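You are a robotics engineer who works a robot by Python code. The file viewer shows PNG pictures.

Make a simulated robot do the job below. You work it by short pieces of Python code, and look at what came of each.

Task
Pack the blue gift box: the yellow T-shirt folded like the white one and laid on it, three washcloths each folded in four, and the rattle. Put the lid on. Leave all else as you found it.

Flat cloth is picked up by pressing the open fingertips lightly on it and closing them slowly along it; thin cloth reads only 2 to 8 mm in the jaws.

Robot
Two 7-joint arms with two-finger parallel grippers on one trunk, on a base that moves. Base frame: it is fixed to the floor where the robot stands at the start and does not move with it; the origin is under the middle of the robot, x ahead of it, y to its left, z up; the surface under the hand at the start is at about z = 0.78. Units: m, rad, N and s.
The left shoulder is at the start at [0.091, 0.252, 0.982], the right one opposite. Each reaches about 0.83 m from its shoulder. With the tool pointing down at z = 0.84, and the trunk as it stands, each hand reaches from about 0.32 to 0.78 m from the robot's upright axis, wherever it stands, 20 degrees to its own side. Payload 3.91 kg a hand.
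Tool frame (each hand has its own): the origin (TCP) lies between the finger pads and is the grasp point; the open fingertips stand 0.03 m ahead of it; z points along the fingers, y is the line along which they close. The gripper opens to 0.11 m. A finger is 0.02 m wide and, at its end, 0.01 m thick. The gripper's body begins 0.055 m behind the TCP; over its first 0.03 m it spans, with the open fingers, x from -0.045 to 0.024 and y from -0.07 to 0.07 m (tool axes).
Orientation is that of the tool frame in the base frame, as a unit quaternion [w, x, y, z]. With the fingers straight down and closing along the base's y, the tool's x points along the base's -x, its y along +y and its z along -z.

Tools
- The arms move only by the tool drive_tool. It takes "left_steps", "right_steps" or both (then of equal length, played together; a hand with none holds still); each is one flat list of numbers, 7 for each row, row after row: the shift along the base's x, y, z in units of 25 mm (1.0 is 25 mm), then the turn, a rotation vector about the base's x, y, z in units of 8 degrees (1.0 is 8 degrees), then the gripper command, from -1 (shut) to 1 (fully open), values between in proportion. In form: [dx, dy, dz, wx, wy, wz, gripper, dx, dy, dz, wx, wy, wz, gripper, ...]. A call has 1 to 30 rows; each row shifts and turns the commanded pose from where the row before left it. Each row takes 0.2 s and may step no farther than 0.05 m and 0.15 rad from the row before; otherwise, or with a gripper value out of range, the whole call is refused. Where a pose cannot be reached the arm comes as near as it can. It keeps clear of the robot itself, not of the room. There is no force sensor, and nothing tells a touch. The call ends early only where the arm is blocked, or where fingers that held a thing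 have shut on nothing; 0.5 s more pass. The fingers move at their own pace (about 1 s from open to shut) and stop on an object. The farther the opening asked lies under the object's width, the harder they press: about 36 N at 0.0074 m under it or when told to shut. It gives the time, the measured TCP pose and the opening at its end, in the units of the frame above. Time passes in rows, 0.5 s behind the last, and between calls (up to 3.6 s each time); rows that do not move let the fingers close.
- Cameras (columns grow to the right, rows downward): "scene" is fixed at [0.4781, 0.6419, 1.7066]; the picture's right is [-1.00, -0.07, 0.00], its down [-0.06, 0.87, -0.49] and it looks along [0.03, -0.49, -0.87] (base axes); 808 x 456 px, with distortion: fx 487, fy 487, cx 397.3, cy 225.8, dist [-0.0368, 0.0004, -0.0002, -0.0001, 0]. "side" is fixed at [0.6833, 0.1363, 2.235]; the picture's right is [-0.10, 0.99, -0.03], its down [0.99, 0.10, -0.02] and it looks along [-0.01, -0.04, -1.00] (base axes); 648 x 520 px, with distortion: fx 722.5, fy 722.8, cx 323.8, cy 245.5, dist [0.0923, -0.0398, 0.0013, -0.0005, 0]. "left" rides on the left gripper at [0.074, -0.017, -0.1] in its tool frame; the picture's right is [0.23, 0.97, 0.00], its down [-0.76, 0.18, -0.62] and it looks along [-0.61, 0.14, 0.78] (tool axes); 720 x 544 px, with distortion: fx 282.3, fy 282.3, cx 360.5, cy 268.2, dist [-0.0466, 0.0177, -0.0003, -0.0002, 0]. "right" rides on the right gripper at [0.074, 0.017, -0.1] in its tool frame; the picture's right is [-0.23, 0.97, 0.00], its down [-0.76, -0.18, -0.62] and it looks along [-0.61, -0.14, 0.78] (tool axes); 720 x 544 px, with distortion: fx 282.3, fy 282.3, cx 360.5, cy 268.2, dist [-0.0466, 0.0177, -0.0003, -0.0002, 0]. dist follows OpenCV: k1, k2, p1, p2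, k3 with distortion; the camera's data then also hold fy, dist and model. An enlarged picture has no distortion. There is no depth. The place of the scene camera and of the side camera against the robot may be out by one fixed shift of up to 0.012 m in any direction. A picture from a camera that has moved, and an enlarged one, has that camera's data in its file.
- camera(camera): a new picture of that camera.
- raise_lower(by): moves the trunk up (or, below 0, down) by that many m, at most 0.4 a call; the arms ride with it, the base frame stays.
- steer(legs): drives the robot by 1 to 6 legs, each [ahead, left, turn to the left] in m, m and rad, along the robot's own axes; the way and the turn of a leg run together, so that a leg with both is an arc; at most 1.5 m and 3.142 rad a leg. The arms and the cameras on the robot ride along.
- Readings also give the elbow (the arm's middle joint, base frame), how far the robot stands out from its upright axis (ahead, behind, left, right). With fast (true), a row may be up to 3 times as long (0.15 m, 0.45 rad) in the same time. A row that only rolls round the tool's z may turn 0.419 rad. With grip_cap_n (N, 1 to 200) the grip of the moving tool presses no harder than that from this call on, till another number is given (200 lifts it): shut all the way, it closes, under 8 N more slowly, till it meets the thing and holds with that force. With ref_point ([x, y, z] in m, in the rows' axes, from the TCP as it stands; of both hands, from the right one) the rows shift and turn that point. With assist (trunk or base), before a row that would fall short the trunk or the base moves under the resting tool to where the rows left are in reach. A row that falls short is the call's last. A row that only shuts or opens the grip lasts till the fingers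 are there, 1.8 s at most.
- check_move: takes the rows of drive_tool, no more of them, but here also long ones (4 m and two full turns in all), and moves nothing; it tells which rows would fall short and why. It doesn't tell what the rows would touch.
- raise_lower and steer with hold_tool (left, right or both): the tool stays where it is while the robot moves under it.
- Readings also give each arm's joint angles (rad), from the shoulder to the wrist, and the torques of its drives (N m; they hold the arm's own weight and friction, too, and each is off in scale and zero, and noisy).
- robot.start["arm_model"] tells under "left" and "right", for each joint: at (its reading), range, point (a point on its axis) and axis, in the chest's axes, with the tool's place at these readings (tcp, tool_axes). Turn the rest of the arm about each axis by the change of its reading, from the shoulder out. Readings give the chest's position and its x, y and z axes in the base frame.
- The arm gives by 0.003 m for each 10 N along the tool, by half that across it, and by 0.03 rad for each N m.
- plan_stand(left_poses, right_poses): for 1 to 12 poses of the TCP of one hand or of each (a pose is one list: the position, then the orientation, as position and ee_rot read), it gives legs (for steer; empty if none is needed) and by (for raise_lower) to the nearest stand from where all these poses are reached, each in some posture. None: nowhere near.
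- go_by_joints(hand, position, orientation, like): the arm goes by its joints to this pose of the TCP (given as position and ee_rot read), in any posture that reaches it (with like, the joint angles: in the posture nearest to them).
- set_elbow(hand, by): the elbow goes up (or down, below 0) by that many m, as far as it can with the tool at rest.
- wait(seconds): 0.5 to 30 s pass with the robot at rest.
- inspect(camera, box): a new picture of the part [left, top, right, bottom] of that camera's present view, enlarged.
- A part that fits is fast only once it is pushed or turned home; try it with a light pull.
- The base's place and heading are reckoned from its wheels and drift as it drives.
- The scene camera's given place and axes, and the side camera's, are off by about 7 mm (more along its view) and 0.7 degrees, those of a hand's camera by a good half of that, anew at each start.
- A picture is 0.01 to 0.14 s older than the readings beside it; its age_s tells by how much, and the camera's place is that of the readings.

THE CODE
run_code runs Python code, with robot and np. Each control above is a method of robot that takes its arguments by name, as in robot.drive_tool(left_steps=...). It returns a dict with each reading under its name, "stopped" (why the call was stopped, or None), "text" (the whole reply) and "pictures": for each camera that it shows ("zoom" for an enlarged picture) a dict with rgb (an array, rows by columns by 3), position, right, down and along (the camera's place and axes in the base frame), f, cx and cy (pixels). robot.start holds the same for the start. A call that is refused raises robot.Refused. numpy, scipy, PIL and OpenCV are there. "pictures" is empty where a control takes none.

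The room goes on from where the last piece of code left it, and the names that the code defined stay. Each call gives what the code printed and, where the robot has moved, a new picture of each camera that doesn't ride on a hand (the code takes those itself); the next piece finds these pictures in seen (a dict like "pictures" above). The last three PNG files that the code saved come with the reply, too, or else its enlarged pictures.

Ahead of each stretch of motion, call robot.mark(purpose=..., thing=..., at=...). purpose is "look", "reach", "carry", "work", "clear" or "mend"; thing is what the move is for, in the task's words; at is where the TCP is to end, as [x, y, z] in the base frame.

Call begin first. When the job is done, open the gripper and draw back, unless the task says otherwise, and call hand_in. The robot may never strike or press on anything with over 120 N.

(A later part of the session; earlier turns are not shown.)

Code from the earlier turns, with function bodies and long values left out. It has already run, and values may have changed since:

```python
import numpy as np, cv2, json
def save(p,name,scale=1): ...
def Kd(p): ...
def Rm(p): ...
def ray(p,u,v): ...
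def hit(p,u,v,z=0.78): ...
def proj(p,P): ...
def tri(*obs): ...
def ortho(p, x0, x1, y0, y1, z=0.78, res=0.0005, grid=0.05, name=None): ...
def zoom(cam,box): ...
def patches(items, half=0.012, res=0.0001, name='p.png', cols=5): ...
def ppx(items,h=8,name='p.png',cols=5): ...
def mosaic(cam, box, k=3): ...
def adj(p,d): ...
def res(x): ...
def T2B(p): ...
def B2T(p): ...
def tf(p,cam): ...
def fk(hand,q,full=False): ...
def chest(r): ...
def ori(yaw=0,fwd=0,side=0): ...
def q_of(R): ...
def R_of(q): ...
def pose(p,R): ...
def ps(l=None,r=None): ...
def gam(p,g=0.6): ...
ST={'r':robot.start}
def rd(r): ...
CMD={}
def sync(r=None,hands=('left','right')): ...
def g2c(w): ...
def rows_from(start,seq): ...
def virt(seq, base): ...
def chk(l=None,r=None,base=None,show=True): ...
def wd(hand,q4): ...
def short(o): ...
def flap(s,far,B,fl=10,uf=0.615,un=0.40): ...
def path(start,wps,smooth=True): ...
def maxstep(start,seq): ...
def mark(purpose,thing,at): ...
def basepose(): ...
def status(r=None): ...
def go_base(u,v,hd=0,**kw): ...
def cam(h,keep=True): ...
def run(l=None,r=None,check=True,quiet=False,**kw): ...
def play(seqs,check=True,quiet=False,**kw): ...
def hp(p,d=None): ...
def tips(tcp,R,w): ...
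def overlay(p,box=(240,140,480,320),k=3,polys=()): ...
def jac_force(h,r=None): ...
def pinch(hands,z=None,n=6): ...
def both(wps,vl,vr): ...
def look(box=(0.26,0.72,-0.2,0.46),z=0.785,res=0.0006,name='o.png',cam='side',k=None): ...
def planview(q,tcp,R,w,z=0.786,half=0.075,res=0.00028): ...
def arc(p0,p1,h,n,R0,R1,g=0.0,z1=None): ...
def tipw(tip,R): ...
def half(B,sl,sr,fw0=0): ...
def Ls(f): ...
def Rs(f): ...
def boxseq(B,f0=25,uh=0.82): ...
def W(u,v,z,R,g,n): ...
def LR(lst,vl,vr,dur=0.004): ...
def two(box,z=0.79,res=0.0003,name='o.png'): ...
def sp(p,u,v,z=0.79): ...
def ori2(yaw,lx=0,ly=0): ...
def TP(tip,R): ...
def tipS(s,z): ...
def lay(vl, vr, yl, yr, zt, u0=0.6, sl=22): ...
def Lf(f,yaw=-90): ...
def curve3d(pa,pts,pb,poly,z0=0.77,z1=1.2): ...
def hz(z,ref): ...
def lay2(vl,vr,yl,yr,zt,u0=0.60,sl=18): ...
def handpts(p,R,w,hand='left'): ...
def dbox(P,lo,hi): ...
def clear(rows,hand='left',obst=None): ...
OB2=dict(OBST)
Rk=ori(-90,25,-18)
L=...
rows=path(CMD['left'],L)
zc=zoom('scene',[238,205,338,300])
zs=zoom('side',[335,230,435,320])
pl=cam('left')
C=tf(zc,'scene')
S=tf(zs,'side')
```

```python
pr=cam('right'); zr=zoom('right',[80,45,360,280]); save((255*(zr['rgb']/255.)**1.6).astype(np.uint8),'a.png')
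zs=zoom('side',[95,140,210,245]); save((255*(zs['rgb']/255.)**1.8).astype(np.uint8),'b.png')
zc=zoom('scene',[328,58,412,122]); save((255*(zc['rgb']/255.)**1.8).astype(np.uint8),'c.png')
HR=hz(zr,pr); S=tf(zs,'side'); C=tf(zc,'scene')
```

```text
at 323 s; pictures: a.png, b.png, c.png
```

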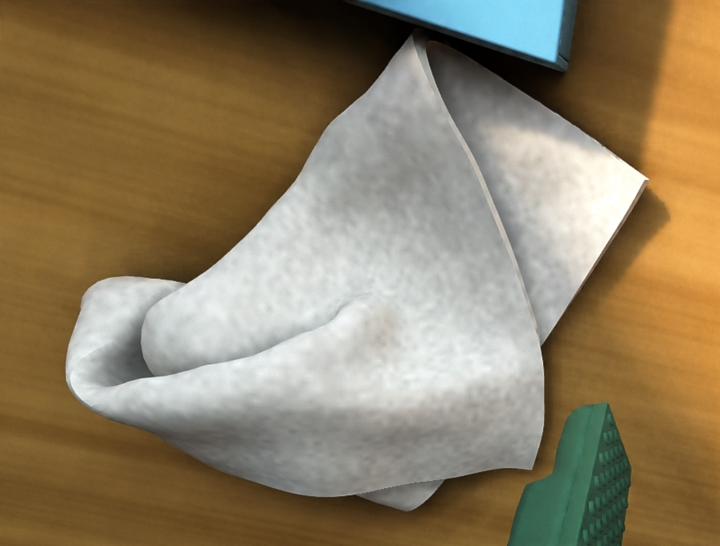

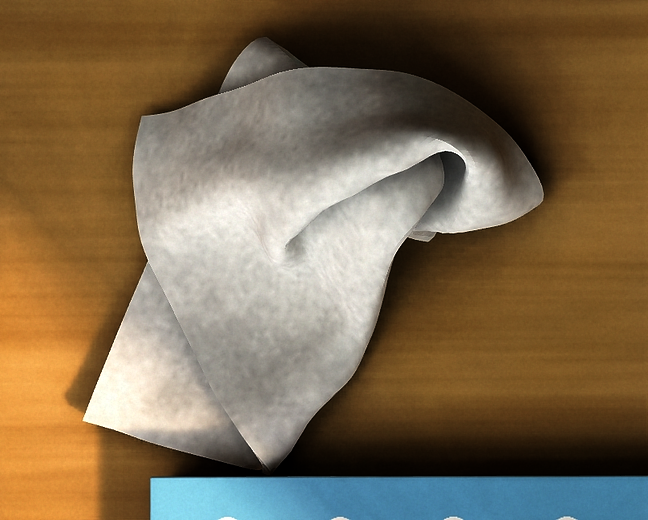

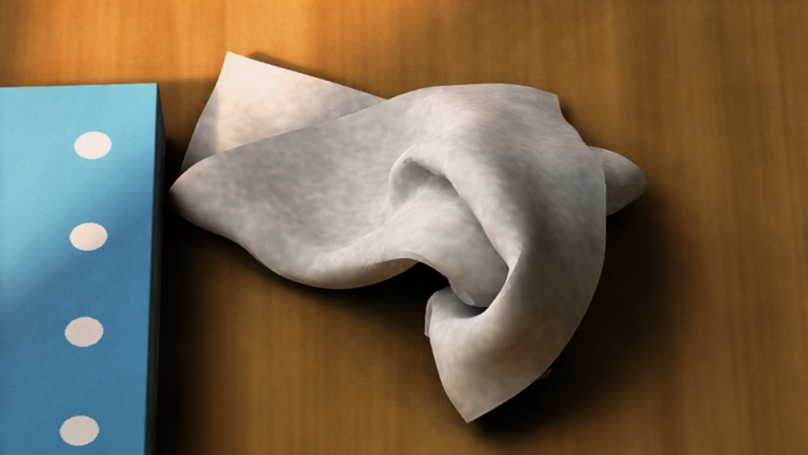

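```python
print('W1',tri((S,84,420),(HR,648,180),(C,228,52)))
print('W2',tri((S,142,117),(HR,532,468),(C,558,95)))
print('F',tri((S,266,468),(HR,417,35),(C,170,190)))
print('edge W2->F'); e1=curve3d(S,[(136,150),(134,190),(140,240),(165,300),(200,370)],HR,[(532,468),(543,420),(543,360),(528,290),(495,200),(455,120),(425,50)])
print('edge W2->other'); e2=curve3d(S,[(170,112),(210,97),(260,78),(320,68)],HR,[(532,468),(490,468),(440,480),(380,490),(320,497),(260,485),(200,463)])
print('edge W1->other'); e3=curve3d(S,[(100,378),(120,330),(140,282)],HR,[(648,180),(620,222),(580,290),(542,343)])
print('edge W1->F'); e4=curve3d(S,[(130,436),(180,452),(230,463)],HR,[(648,180),(590,138),(520,92),(440,42)])
print('bump',tri((S,264,38),(HR,410,510),(C,645,185)))
```

```text
W1 (array([ 0.644 , -0.4368,  0.7889]), [0.002118847626330332, 0.003961963906486496, 0.0018918867207279207])
W2 (array([ 0.5211, -0.4134,  0.786 ]), [0.0013730699163466175, 0.001699935341716666, 0.0013154380206386114])
F (array([ 0.6639, -0.3606,  0.7931]), [0.002039953599929895, 0.0036261258368482895, 0.0016123231280976227])
edge W2->F
[ 0.5364 -0.4147  0.792 ] 0.3
[ 0.553  -0.4145  0.795 ] 0.4
[ 0.5735 -0.4114  0.797 ] 0.4
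[ 0.5977 -0.4018  0.795 ] 0.4
[ 0.6264 -0.3861  0.799 ] 0.4
edge W2->other
[ 0.5218 -0.3988  0.798 ] 0.1
[ 0.5177 -0.3778  0.813 ] 0.2
[ 0.5111 -0.3558  0.819 ] 0.2
[ 0.5078 -0.3306  0.823 ] 0.1
edge W1->other
[ 0.6287 -0.4322  0.784 ] 0.2
[ 0.609  -0.4246  0.782 ] 0.4
[ 0.5893 -0.4166  0.781 ] 0.4
edge W1->F
[ 0.6546 -0.3995  0.845 ] 0.2
[ 0.6607 -0.3816  0.839 ] 7.9
[ 0.6642 -0.3723  0.804 ] 16.8
bump (array([ 0.4896, -0.3635,  0.7879]), [0.0009296322734458438, 0.0028106193055425386, 0.001998233530666978])
at 323 s; pictures: none, as the robot has not moved
```

```python
zs3=zoom('side',[0,170,110,290]); save(zs3['rgb'],'a.png')
save(pr['rgb'],'b.png')
zc3=zoom('scene',[250,0,410,70]); save(zc3['rgb'],'c.png')
S3=tf(zs3,'side'); H3=hp(pr); C3=tf(zc3,'scene')
for px in [(515,200),(545,250),(560,120),(600,30)]:
    print(px,[np.round(hit(H3,*px,z=z),3) for z in (0.78,0.84,0.88,0.92)])
```

```text
(515, 200) [array([ 0.616, -0.611,  0.78 ]), array([ 0.625, -0.571,  0.84 ]), array([ 0.631, -0.544,  0.88 ]), array([ 0.636, -0.518,  0.92 ])]
(545, 250) [array([ 0.576, -0.671,  0.78 ]), array([ 0.594, -0.617,  0.84 ]), array([ 0.606, -0.581,  0.88 ]), array([ 0.618, -0.545,  0.92 ])]
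(560, 120) [array([ 0.688, -0.612,  0.78 ]), array([ 0.68 , -0.572,  0.84 ]), array([ 0.674, -0.545,  0.88 ]), array([ 0.669, -0.518,  0.92 ])]
(600, 30) [array([ 0.746, -0.605,  0.78 ]), array([ 0.725, -0.567,  0.84 ]), array([ 0.71 , -0.541,  0.88 ]), array([ 0.696, -0.515,  0.92 ])]
at 323 s; pictures: a.png, b.png, c.png
```

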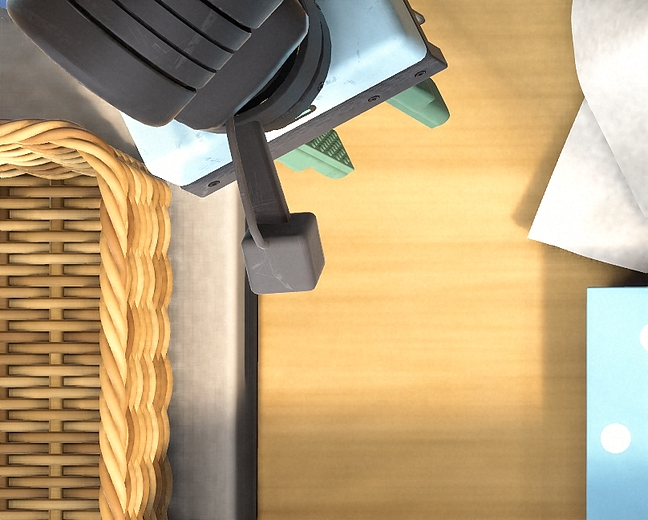

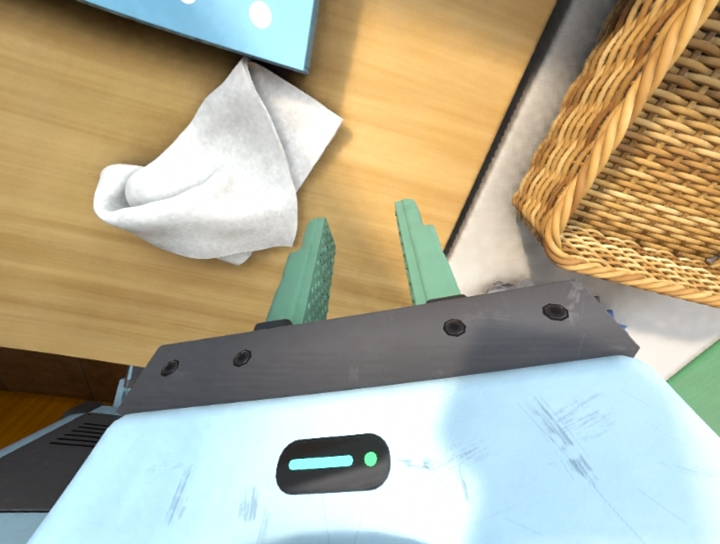

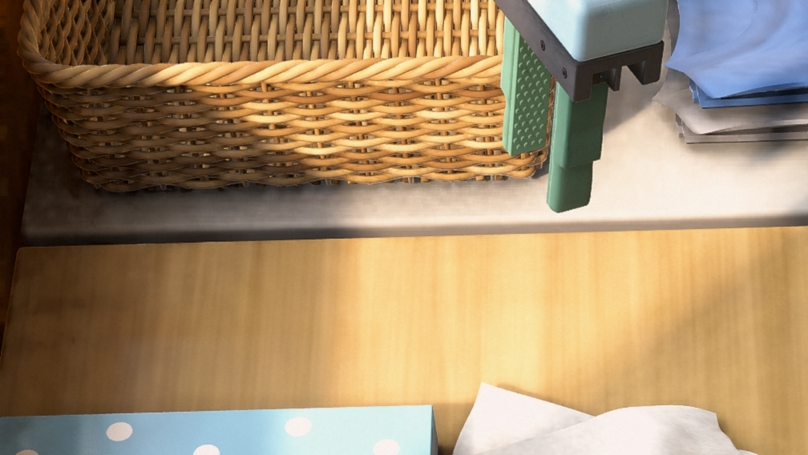

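```python
Rw2=ori(-28,0,0); d2=np.array([np.sin(np.radians(28)),np.cos(np.radians(28))])
c2=np.array([0.521,-0.413])+d2*0.008
print(c2)
for b in [(0.025,-0.28,0),(0.025,-0.295,0),(0.025,-0.31,0),(0.025,-0.33,0)]:
    T=[W(0.53,-0.3,0.9,ori(-50,4,-8),0.035,8),W(c2[0],c2[1],0.83,Rw2,0.035,8),W(c2[0],c2[1],0.783,Rw2,0.035,4)]
    Tr=[W(0.60,-0.46+b[1]+0.194,0.90,ori(-152,8,0),0.035,1)]*3
    print(b,short(chk(T,Tr,base=b,show=False)))
```

```text
[ 0.5248 -0.4059]
(0.025, -0.28, 0) OK
(0.025, -0.295, 0) OK
(0.025, -0.31, 0) OK
(0.025, -0.33, 0) OK
at 323 s; pictures: scene, side
```

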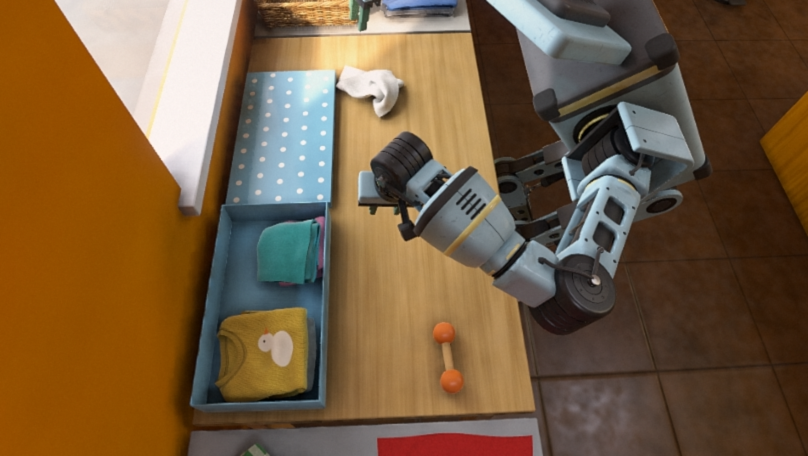

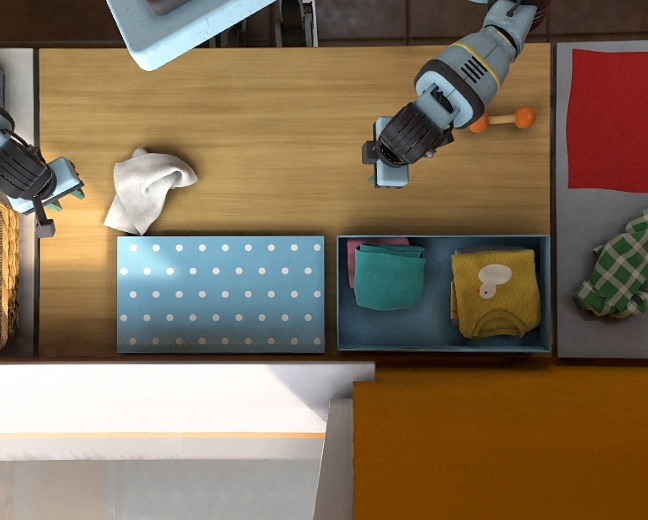

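```python
mark('reach','white washcloth',[0.525,-0.406,0.815])
print({k:v for k,v in ST['r'].items() if 'elbow' in k or 'stands' in k})
go_base(0.025,-0.29,0)
L=[W(0.52,-0.2,0.915,ori(-60,5,-8),0.035,6),W(0.512,-0.37,0.875,ori(-33,2,-2),0.033,6),W(c2[0]-0.008,c2[1]-0.004,0.835,Rw2,0.032,3)]
run(L)
pl=cam('left'); save(pl['rgb'],'a.png')
zl=zoom('left',[230,90,470,290]); save((255*(zl['rgb']/255.)**1.5).astype(np.uint8),'b.png'); HZ=hz(zl,pl)
save(np.hstack([planview(hp(pl),tipw([c2[0],c2[1],0.785],Rw2),Rw2,0.032,z=zz) for zz in (0.785,)]),'c.png')
```

```text
{'left_elbow': [0.2501, 0.367, 1.0503], 'right_elbow': [0.418, -0.63, 1.056], 'stands out': [0.65, 0.32, 0.6, 0.54]}
l p [0.547  0.0112 0.949 ] err [0. 0. 0.] rot [0. 0. 0.] w 0.0339 q [ 2.57  1.08 -1.59  1.82  1.89 -1.55 -0.8 ] tq [13.93, -3.44, 7.67, -1.45, 0.16, 0.45, 0.06]
r p [ 0.5949 -0.5569  0.9284] err [0. 0. 0.] rot [0. 0. 0.] w 0.0353 q [ 2.51  0.83 -1.6   1.67 -1.45  1.65  0.35] tq [17.4, -2.68, 8.37, -1.18, -0.06, -0.08, 0.1]
base [ 0.0237 -0.2915 -0.3277] chest [0.1283, -0.277, 0.9963] t 324.7 stopped None
l p [ 0.5162 -0.4111  0.8647] err [-0.6 -1.2 -0.3] rot [0.3 0.  0.1] w 0.0339 q [ 2.53 -0.16 -1.76  1.26  1.95 -1.45  0.87] tq [18.4, 3.56, 6.71, -2.29, 0.11, 0.19, 0.13]
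r p [ 0.595  -0.5575  0.9284] err [ 0.  -0.6  0. ] rot [0. 0. 0.] w 0.0353 q [ 2.51  0.83 -1.59  1.67 -1.45  1.66  0.35] tq [16.93, -1.92, 8.7, -0.72, 0.04, -0.2, 0.0]
base [ 0.0237 -0.2918 -0.3277] chest [0.1283, -0.2776, 0.9955] t 328.2 stopped None
at 328 s; pictures: scene, side, a.png, b.png, c.png
```

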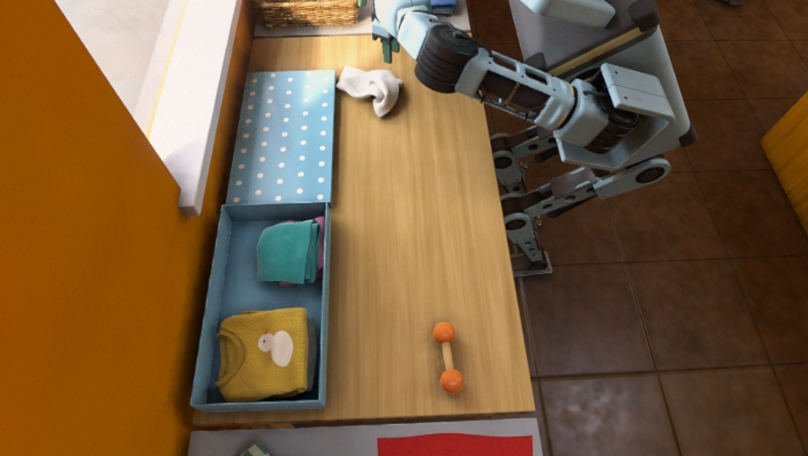

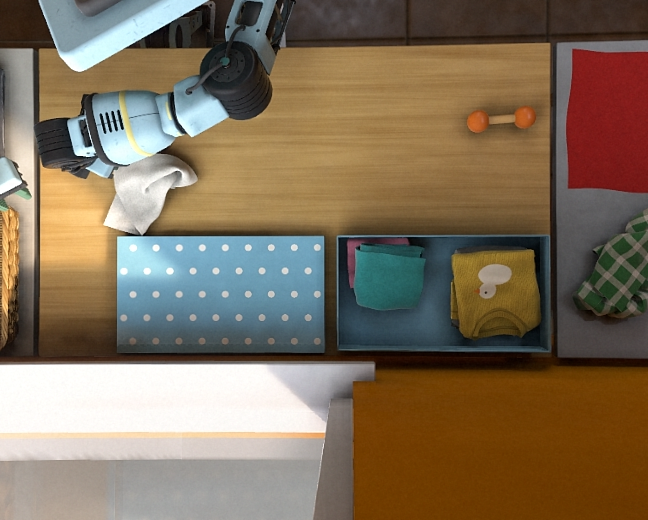

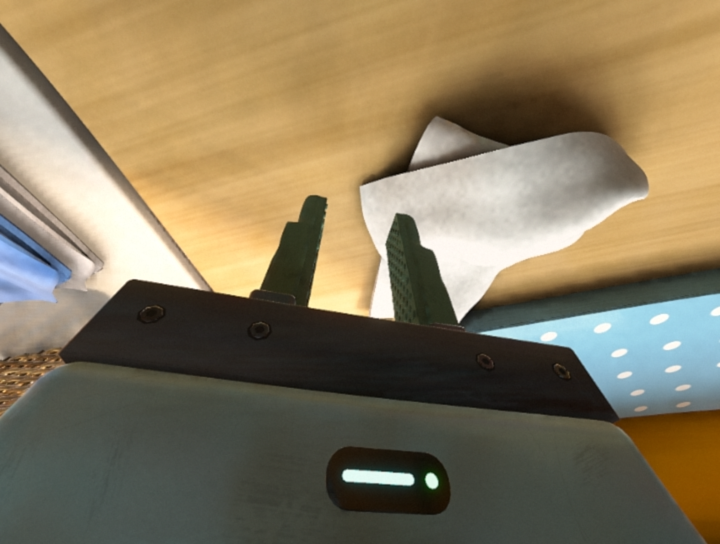

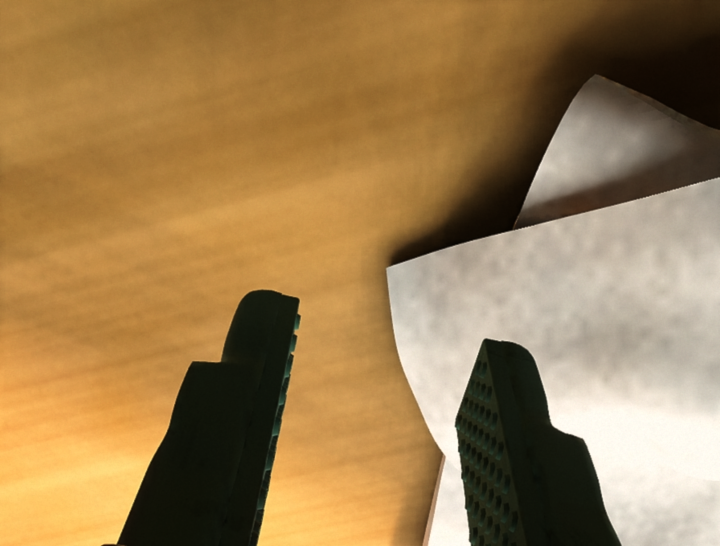

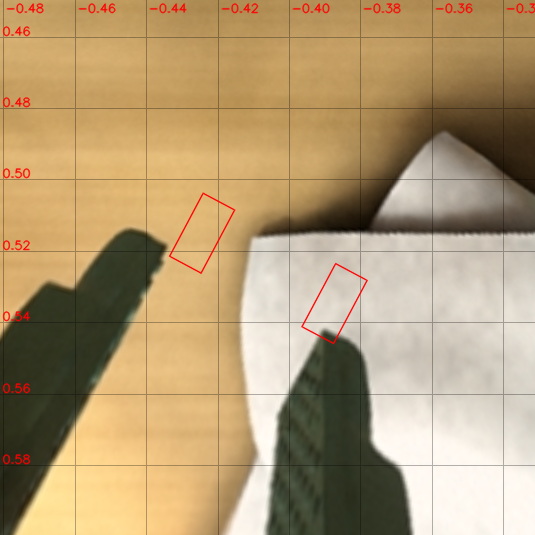

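```python
Rw2b=ori(-28,1,2)
run([W(c2[0]-0.001,c2[1],0.805,Rw2b,0.033,2),W(c2[0]-0.001,c2[1],0.7815,Rw2b,0.033,3)])
a=(255*(zoom('left',[250,120,470,290])['rgb']/255.)**1.3).astype(np.uint8)
pinch(['left'],n=5)
b=(255*(zoom('left',[250,120,470,290])['rgb']/255.)**1.3).astype(np.uint8)
save(np.hstack([a,b]),'b.png')
pr=cam('right'); save(pr['rgb'],'a.png')
```

```text
l p [ 0.5233 -0.4079  0.8162] err [ 0.1 -1.   4.7] rot [-0.1 -0.1  0.2] w 0.0339 q [ 2.44 -0.17 -1.8   1.25  1.85 -1.42  0.89] tq [13.9, 0.98, 4.08, -1.57, -0.02, 0.47, 0.11]
r p [ 0.5945 -0.5576  0.9286] err [-0.5 -0.7  0.2] rot [ 0.  -0.1  0. ] w 0.0353 q [ 2.51  0.83 -1.59  1.67 -1.45  1.66  0.35] tq [16.73, -2.02, 8.44, -0.73, 0.0, -0.14, 0.02]
base [ 0.0237 -0.2918 -0.3277] chest [0.1278, -0.2776, 0.9956] t 329.5 stopped None
l p [ 0.5241 -0.4071  0.8167] err [ 0.9 -0.1  5.2] rot [ 0.2 -0.1  0.1] w 0.0056 q [ 2.44 -0.17 -1.8   1.25  1.85 -1.43  0.88] tq [13.45, -0.08, 4.75, -0.59, 0.54, 0.72, 0.1]
r p [ 0.5945 -0.5574  0.9286] err [-0.5 -0.5  0.2] rot [0. 0. 0.] w 0.0353 q [ 2.51  0.83 -1.59  1.67 -1.45  1.66  0.35] tq [17.15, -2.24, 8.34, -0.85, 0.02, -0.11, 0.01]
base [ 0.0237 -0.2918 -0.3277] chest [0.1279, -0.2774, 0.9955] t 336.7 stopped None
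at 337 s; pictures: scene, side, b.png, a.png
```

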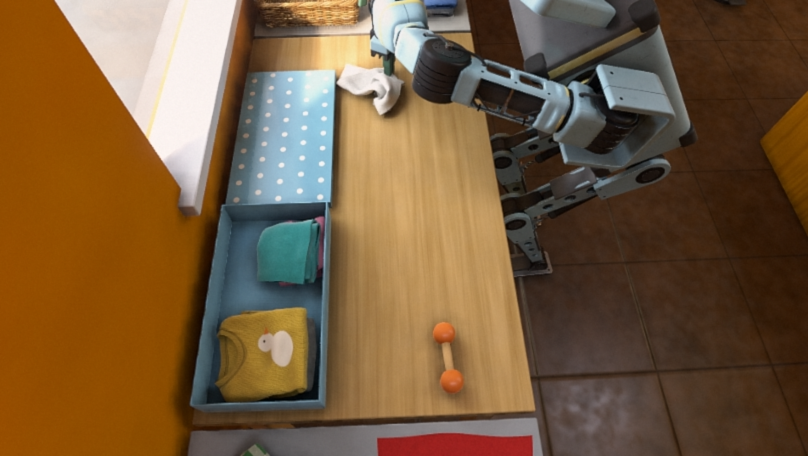

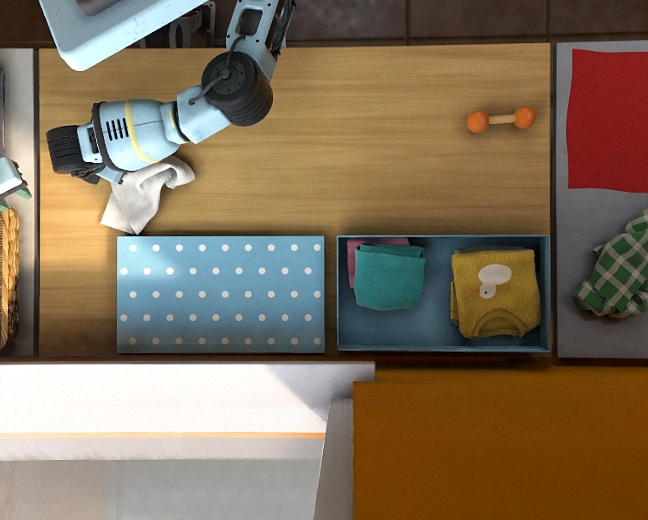

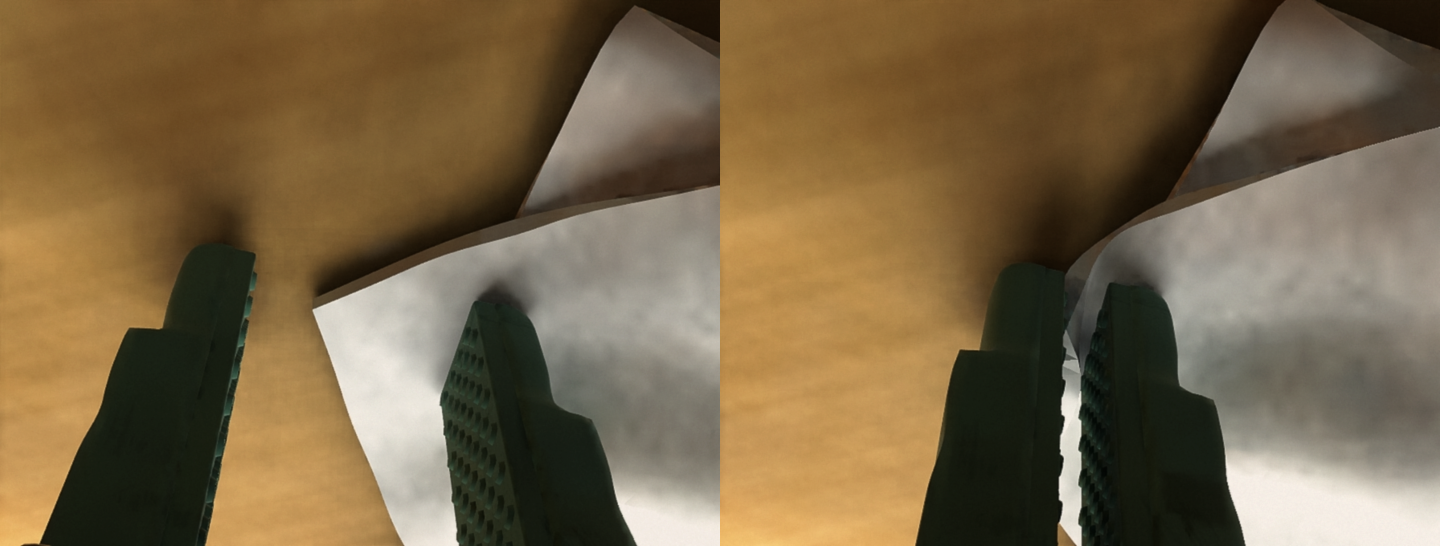

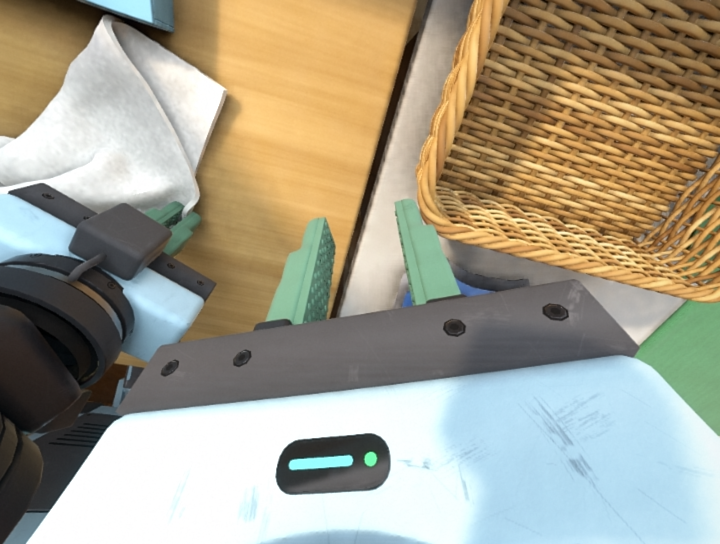

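```python
mark('work','white washcloth',[0.585,-0.26,0.90])
Rw1=ori(-152,3,0)
L=[W(0.526,-0.403,0.803,Rw2b,0,2),W(0.538,-0.375,0.85,ori(-42,2,-4),0,3),W(0.562,-0.315,0.875,ori(-65,3,-10),0,4),W(0.585,-0.262,0.868,ori(-85,5,-15),0,4),W(0.585,-0.262,0.868,ori(-85,5,-15),0,3)]
p0=CMD['right'][0]+CMD['right'][1][:,2]*0.03
R=[W(*p0,CMD['right'][1],0.035,4),W(0.615,-0.515,0.895,ori(-152,7,3),0.035,4),W(0.635,-0.455,0.865,ori(-152,5,3),0.035,4),W(0.638,-0.44,0.835,Rw1,0.035,4)]
run(L,R)
pl=cam('left'); pr=cam('right'); save(np.hstack([pl['rgb'],pr['rgb']]),'a.png')
zr=zoom('right',[230,90,470,290]); save(zr['rgb'],'b.png')
save(np.hstack([planview(hp(pr),tipw([0.638,-0.44,0.785],Rw1),Rw1,0.035,z=zz) for zz in (0.785,)]),'c.png')
```

```text
l p [ 0.5829 -0.2551  0.8974] err [ 0.5 -0.9  0.5] rot [-0.  -0.1 -0. ] w 0.0025 q [ 2.42  0.41 -1.57  1.59  1.78 -1.37 -0.29] tq [19.02, -0.36, 7.99, -1.14, 0.06, 0.39, 0.03]
r p [ 0.6369 -0.4403  0.8643] err [ 0.4 -0.3 -0.7] rot [-0.2  0.3 -0. ] w 0.0353 q [ 2.39  0.47 -1.64  1.4  -1.45  1.58  0.44] tq [20.16, -0.88, 8.41, -0.68, -0.01, -0.13, 0.08]
base [ 0.0237 -0.2918 -0.3277] chest [0.1283, -0.2777, 0.9965] t 340.5 stopped None
at 341 s; pictures: scene, side, a.png, b.png, c.png
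```

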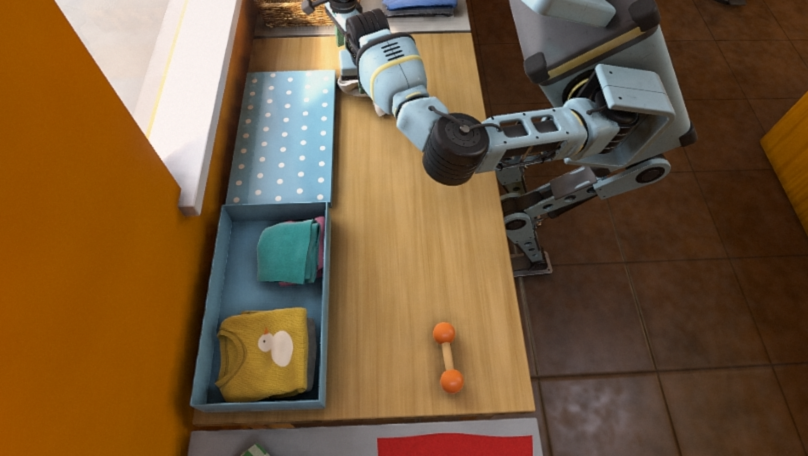

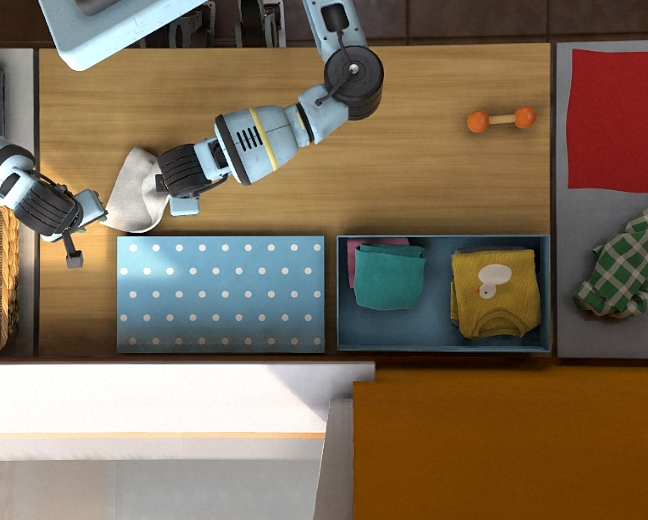

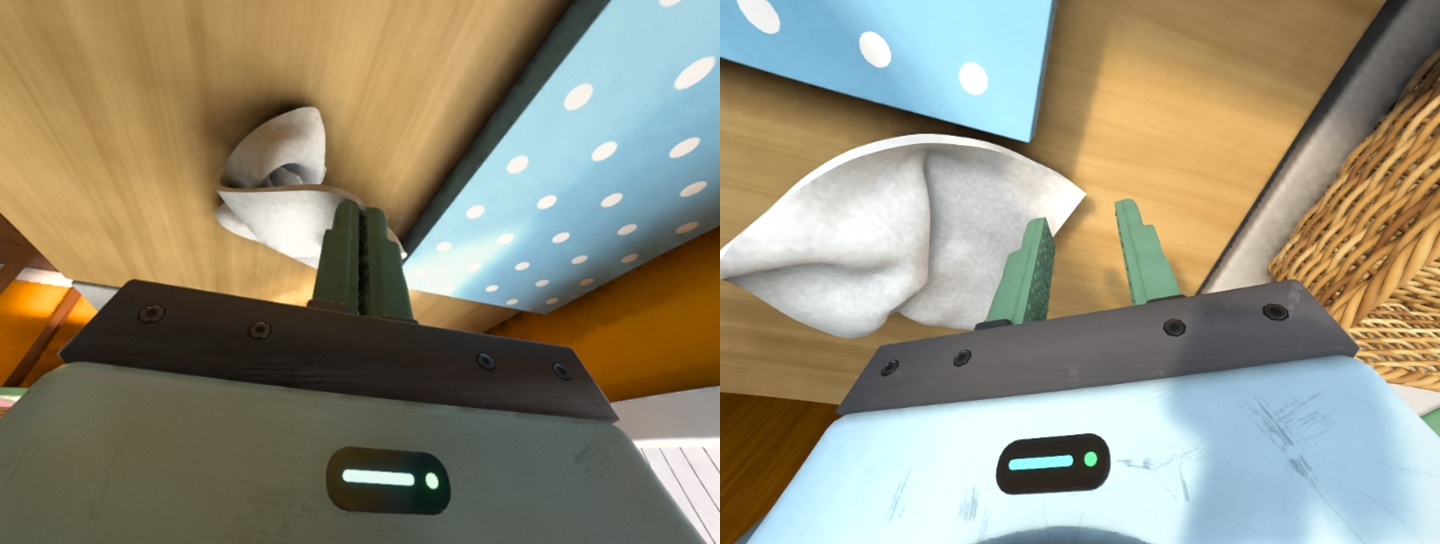

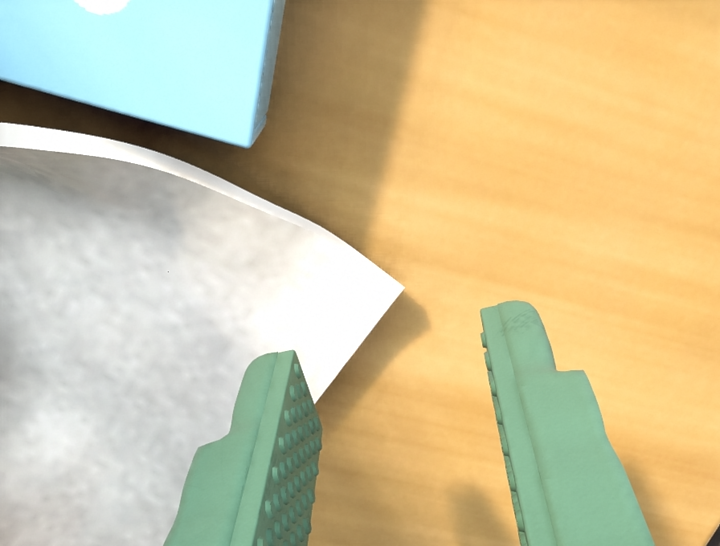

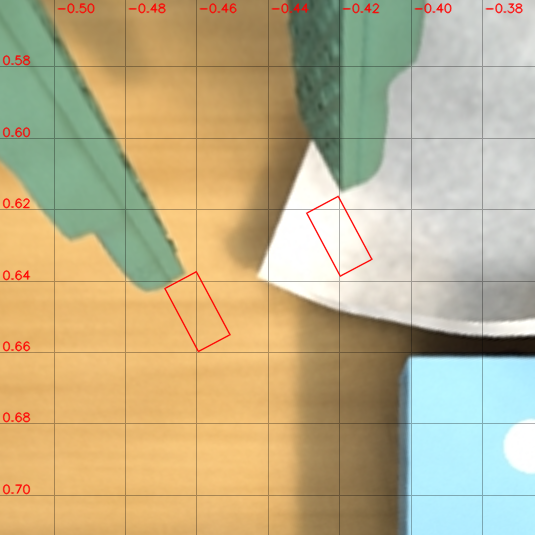

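```python
mark('reach','white washcloth',[0.634,-0.434,0.811])
Rw1=ori(-152,0,1)
run(None,[W(0.635,-0.435,0.805,Rw1,0.035,2),W(0.634,-0.4335,0.7795,Rw1,0.035,3)])
a=zoom('right',[250,120,470,290])['rgb']
pinch(['right'],n=5)
b=zoom('right',[250,120,470,290])['rgb']
save(np.hstack([a,b]),'b.png')
```

```text
l p [ 0.5825 -0.2553  0.8977] err [ 0.1 -1.   0.8] rot [-0.  -0.1 -0. ] w 0.0025 q [ 2.42  0.41 -1.57  1.59  1.78 -1.37 -0.29] tq [18.63, 0.03, 7.87, -1.14, 0.05, 0.39, -0.02]
r p [ 0.634  -0.4349  0.8132] err [ 0.  -0.8  3.7] rot [ 0.1 -0.3 -0.1] w 0.0353 q [ 2.3   0.46 -1.66  1.39 -1.47  1.52  0.43] tq [15.97, -1.0, 7.09, -0.22, 0.05, -0.29, 0.04]
base [ 0.0237 -0.2918 -0.3277] chest [0.1278, -0.2778, 0.9966] t 341.9 stopped None
l p [ 0.5824 -0.255   0.8977] err [ 0.  -0.7  0.8] rot [-0.  -0.1 -0. ] w 0.0025 q [ 2.42  0.41 -1.57  1.59  1.78 -1.37 -0.29] tq [18.95, -0.05, 7.86, -0.94, 0.08, 0.39, 0.02]
r p [ 0.6337 -0.433   0.8133] err [-0.3  1.   3.8] rot [ 0.3 -0.5  0.3] w 0.0028 q [ 2.3   0.46 -1.66  1.4  -1.48  1.52  0.43] tq [16.88, -0.4, 5.66, -0.27, -0.32, 0.06, 0.06]
base [ 0.0237 -0.2918 -0.3277] chest [0.1276, -0.2776, 0.9964] t 344.0 stopped None
at 344 s; pictures: scene, side, b.png
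```

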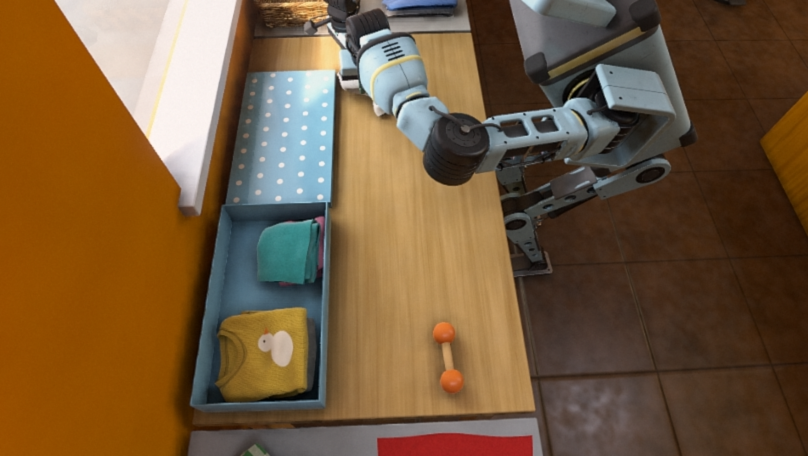

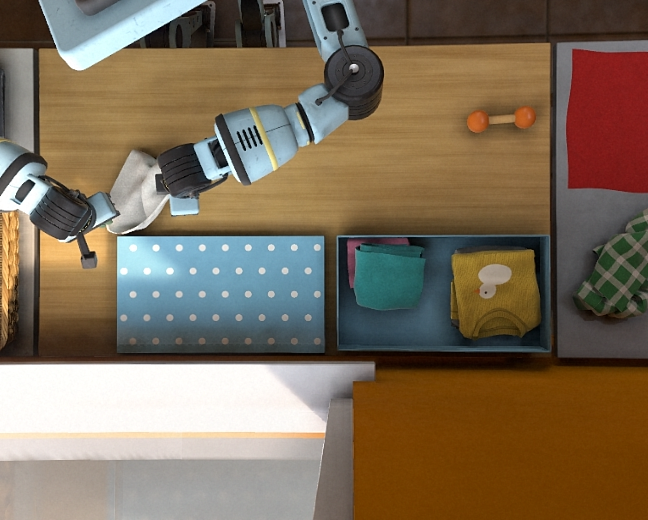

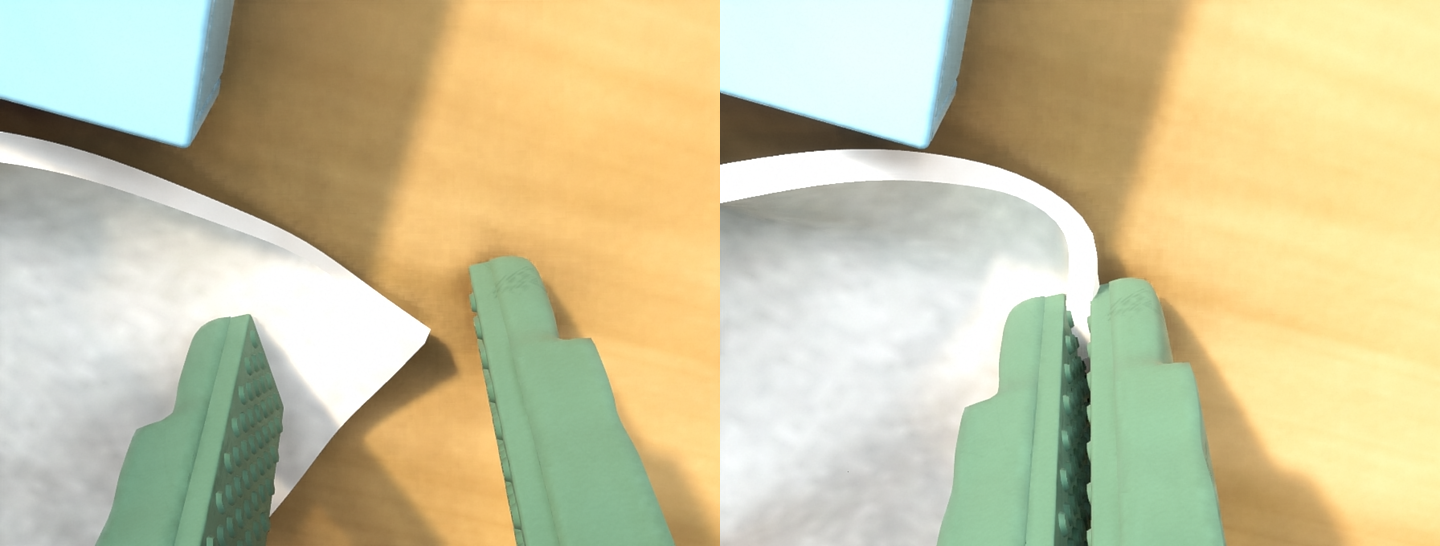

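```python
mark('work','white washcloth',[0.57,-0.29,1.09])
L=[W(0.585,-0.258,0.875,ori(-88,6,-17),0,3),W(0.580,-0.235,0.93,ori(-90,9,-20),0,4),W(0.572,-0.205,1.01,ori(-90,12,-24),0,4),W(0.57,-0.190,1.065,ori(-90,14,-25),0,4)]
R=[W(0.628,-0.432,0.82,ori(-145,3,4),0,3),W(0.605,-0.42,0.905,ori(-122,8,13),0,4),W(0.580,-0.403,1.005,ori(-100,12,21),0,4),W(0.57,-0.393,1.065,ori(-90,14,25),0,4)]
rl=path(CMD['left'],L); rr=path(CMD['right'],R)
print([round(float(np.linalg.norm((a[0]+a[1][:,2]*0.03)-(b[0]+b[1][:,2]*0.03))),3) for a,b in zip(rl,rr)])
run(L,R)
pl=cam('left'); pr=cam('right'); save(np.hstack([pl['rgb'],pr['rgb']]),'a.png')
zc=zoom('scene',[300,0,460,130]); save(zc['rgb'],'c.png')
zs=zoom('side',[70,110,250,260]); save(zs['rgb'],'b.png')
```

```text
[0.194, 0.191, 0.187, 0.186, 0.186, 0.187, 0.188, 0.191, 0.194, 0.196, 0.198, 0.2, 0.202, 0.203, 0.203]
l p [ 0.5633 -0.1785  1.0918] err [ 0.4 -1.   0.5] rot [ 0.2  0.  -0.2] w 0.0025 q [ 2.66  0.62 -1.35  1.58  1.96 -1.53 -0.47] tq [16.66, -2.05, 6.88, -2.0, -0.08, 0.7, 0.09]
r p [ 0.5628 -0.4074  1.0906] err [-0.2 -1.8 -0.7] rot [ 0.2 -0.1 -0.1] w 0.0025 q [ 2.58  0.61 -1.24  1.59 -1.24  1.58 -0.45] tq [16.66, -0.99, 7.92, -1.09, 0.16, -0.58, 0.01]
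base [ 0.0237 -0.2918 -0.3277] chest [0.1284, -0.2779, 0.996] t 347.5 stopped None
at 349 s; pictures: scene, side, a.png, c.png, b.png
```

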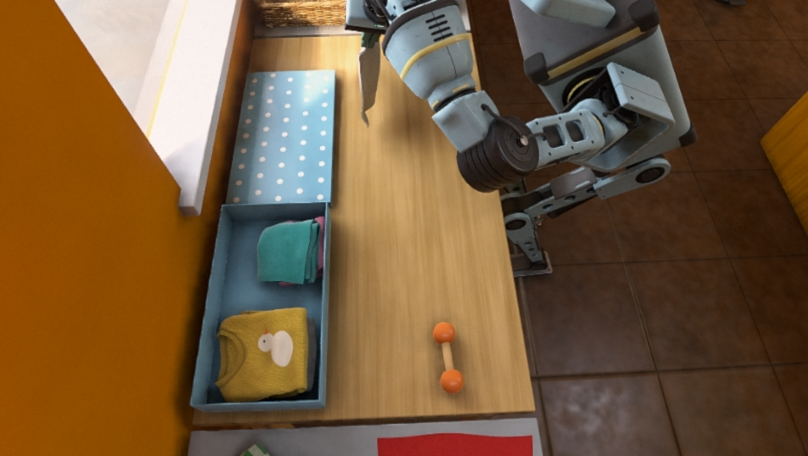

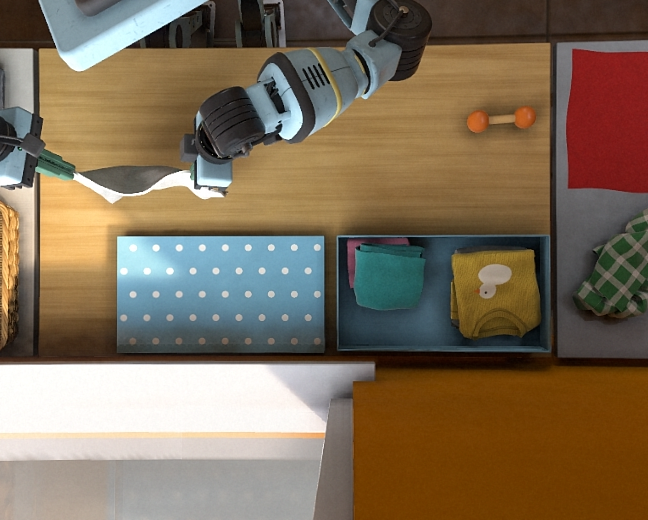

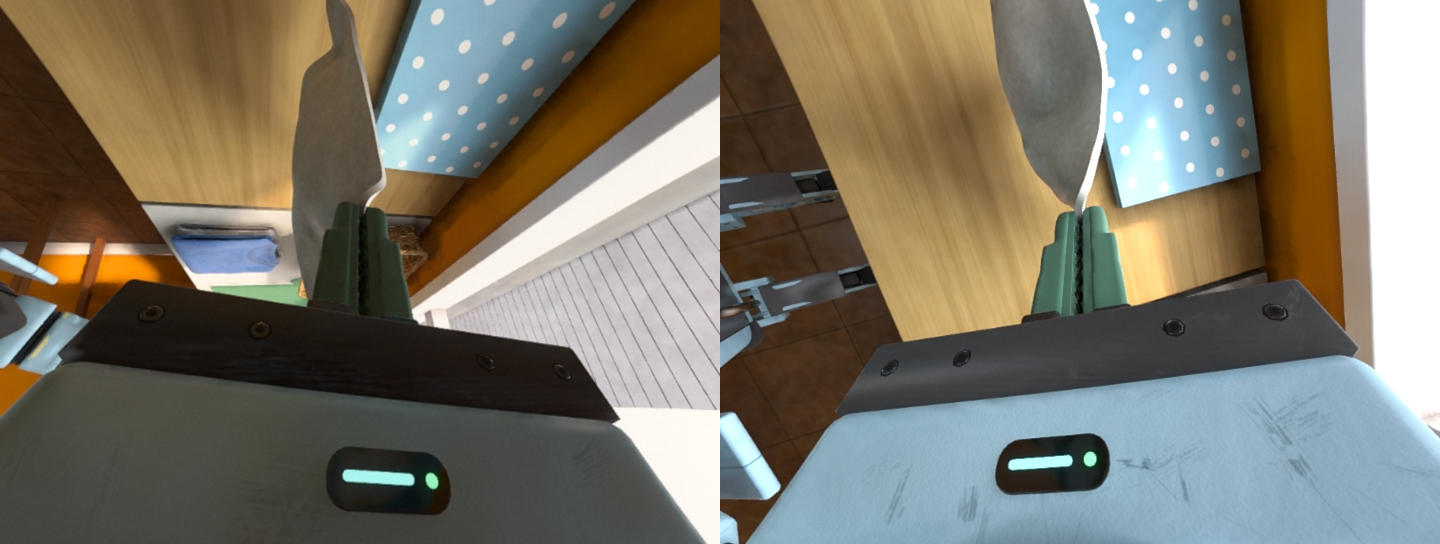

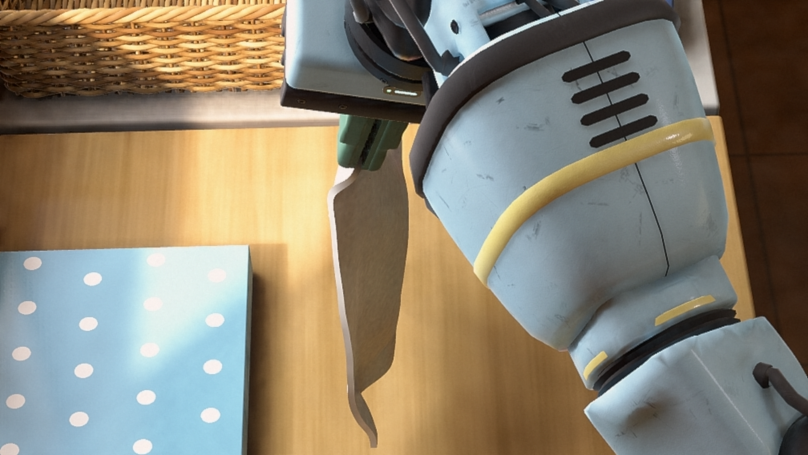

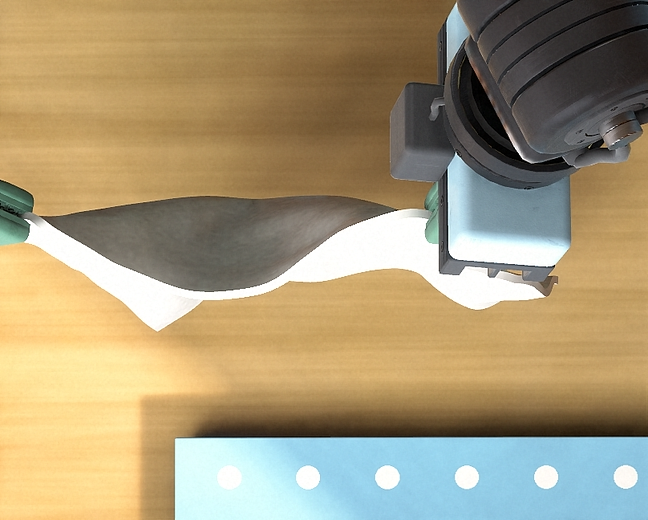

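```python
S=tf(zs,'side'); C=tf(zc,'scene'); HL=hp(pl); HR=hp(pr)
print('BL',tri((S,555,278),(C,374,447)))
print('BR',tri((S,157,330),(C,395,345)), [np.round(hit(S,157,330,z=z),3) for z in (0.82,0.84,0.86)])
zc2=zoom('scene',[345,80,395,135]); save(zc2['rgb'],'c.png')
zs2=zoom('side',[190,175,240,210]); save(zs2['rgb'],'b.png')
```

```text
BL (array([ 0.5788, -0.1813,  0.8267]), [0.0019111168386547492, 0.0019111168386549222])
BR (array([ 0.5799, -0.4816,  0.6131]), [0.015089242146716851, 0.015089242146716938]) [array([ 0.609, -0.41 ,  0.82 ]), array([ 0.61 , -0.403,  0.84 ]), array([ 0.611, -0.397,  0.86 ])]
at 351 s; pictures: c.png, b.png
```

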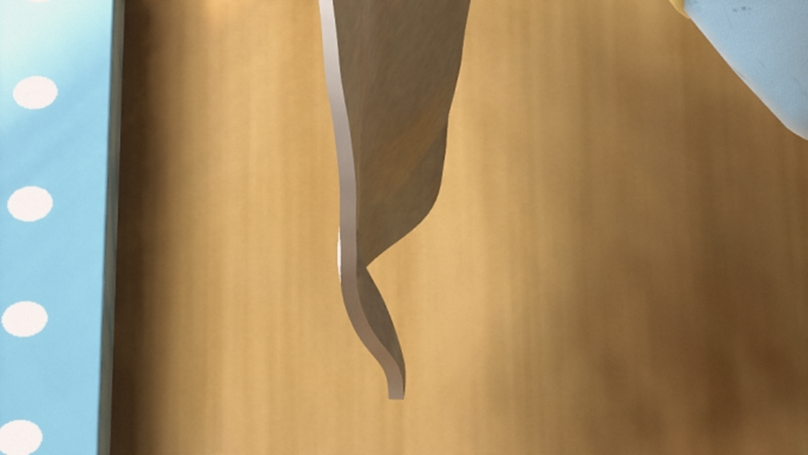

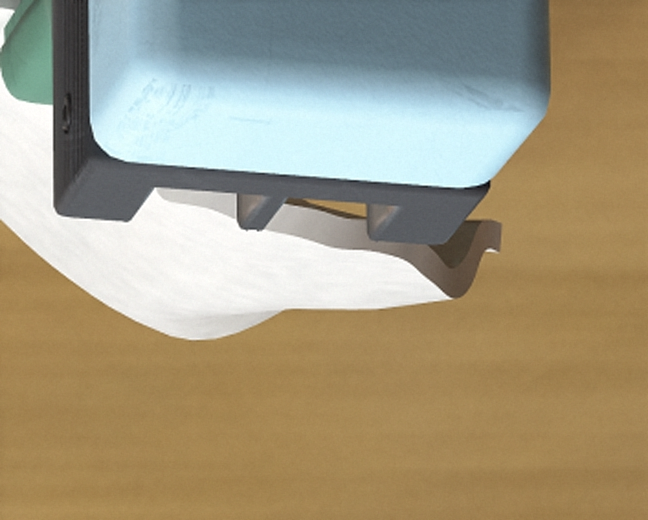

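```python
go_base(0.04,-0.12,0)
vl,vr=-0.018,-0.229
zt=1.021; u0=0.618
lst=[(u0-0.008,zt+0.028,15,25,3),(u0,zt+0.007,15,25,2),(u0-0.033,zt-0.008,15,24,4),(u0-0.078,zt-0.046,12,22,4),(u0-0.160,0.785+0.112,6,18,7)]
L=[W(u,vl,z,ori(-90,f,-s),0,n) for u,z,f,s,n in lst]; R=[W(u,vr,z,ori(-90,f,s),0,n) for u,z,f,s,n in lst]
print([np.round(CMD[h][0]+CMD[h][1][:,2]*0.03,3) for h in CMD])
print(short(chk(L,R,show=False)))
Lb=[W(0.50,vl,0.885,ori(-90,2,-16),0,3),W(0.555,vl,0.84,ori(-90,-5,-14),0,3),W(0.575,vl,0.80,ori(-90,-10,-12),0,3)]
Rb=[W(0.50,vr,0.885,ori(-90,2,16),0,3),W(0.555,vr,0.84,ori(-90,-5,14),0,3),W(0.575,vr,0.80,ori(-90,-10,12),0,3)]
print(short(chk(L+Lb,R+Rb,show=False)))
```

```text
l p [0.5769 0.0016 1.0916] err [0. 0. 0.] rot [0. 0. 0.] w 0.0025 q [ 2.66  0.62 -1.35  1.59  1.96 -1.52 -0.47] tq [16.69, -1.14, 7.01, -2.21, 0.04, 0.65, 0.02]
r p [ 0.5792 -0.2266  1.0905] err [0. 0. 0.] rot [0. 0. 0.] w 0.0025 q [ 2.58  0.61 -1.24  1.59 -1.24  1.58 -0.45] tq [17.23, -1.64, 7.63, -1.48, 0.04, -0.44, 0.02]
base [ 0.0391 -0.1174  0.5317] chest [0.125, -0.1019, 0.9961] t 353.6 stopped None
[array([ 0.584, -0.011,  1.065]), array([ 0.586, -0.214,  1.064])]
OK
OK
at 354 s; pictures: scene, side
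```

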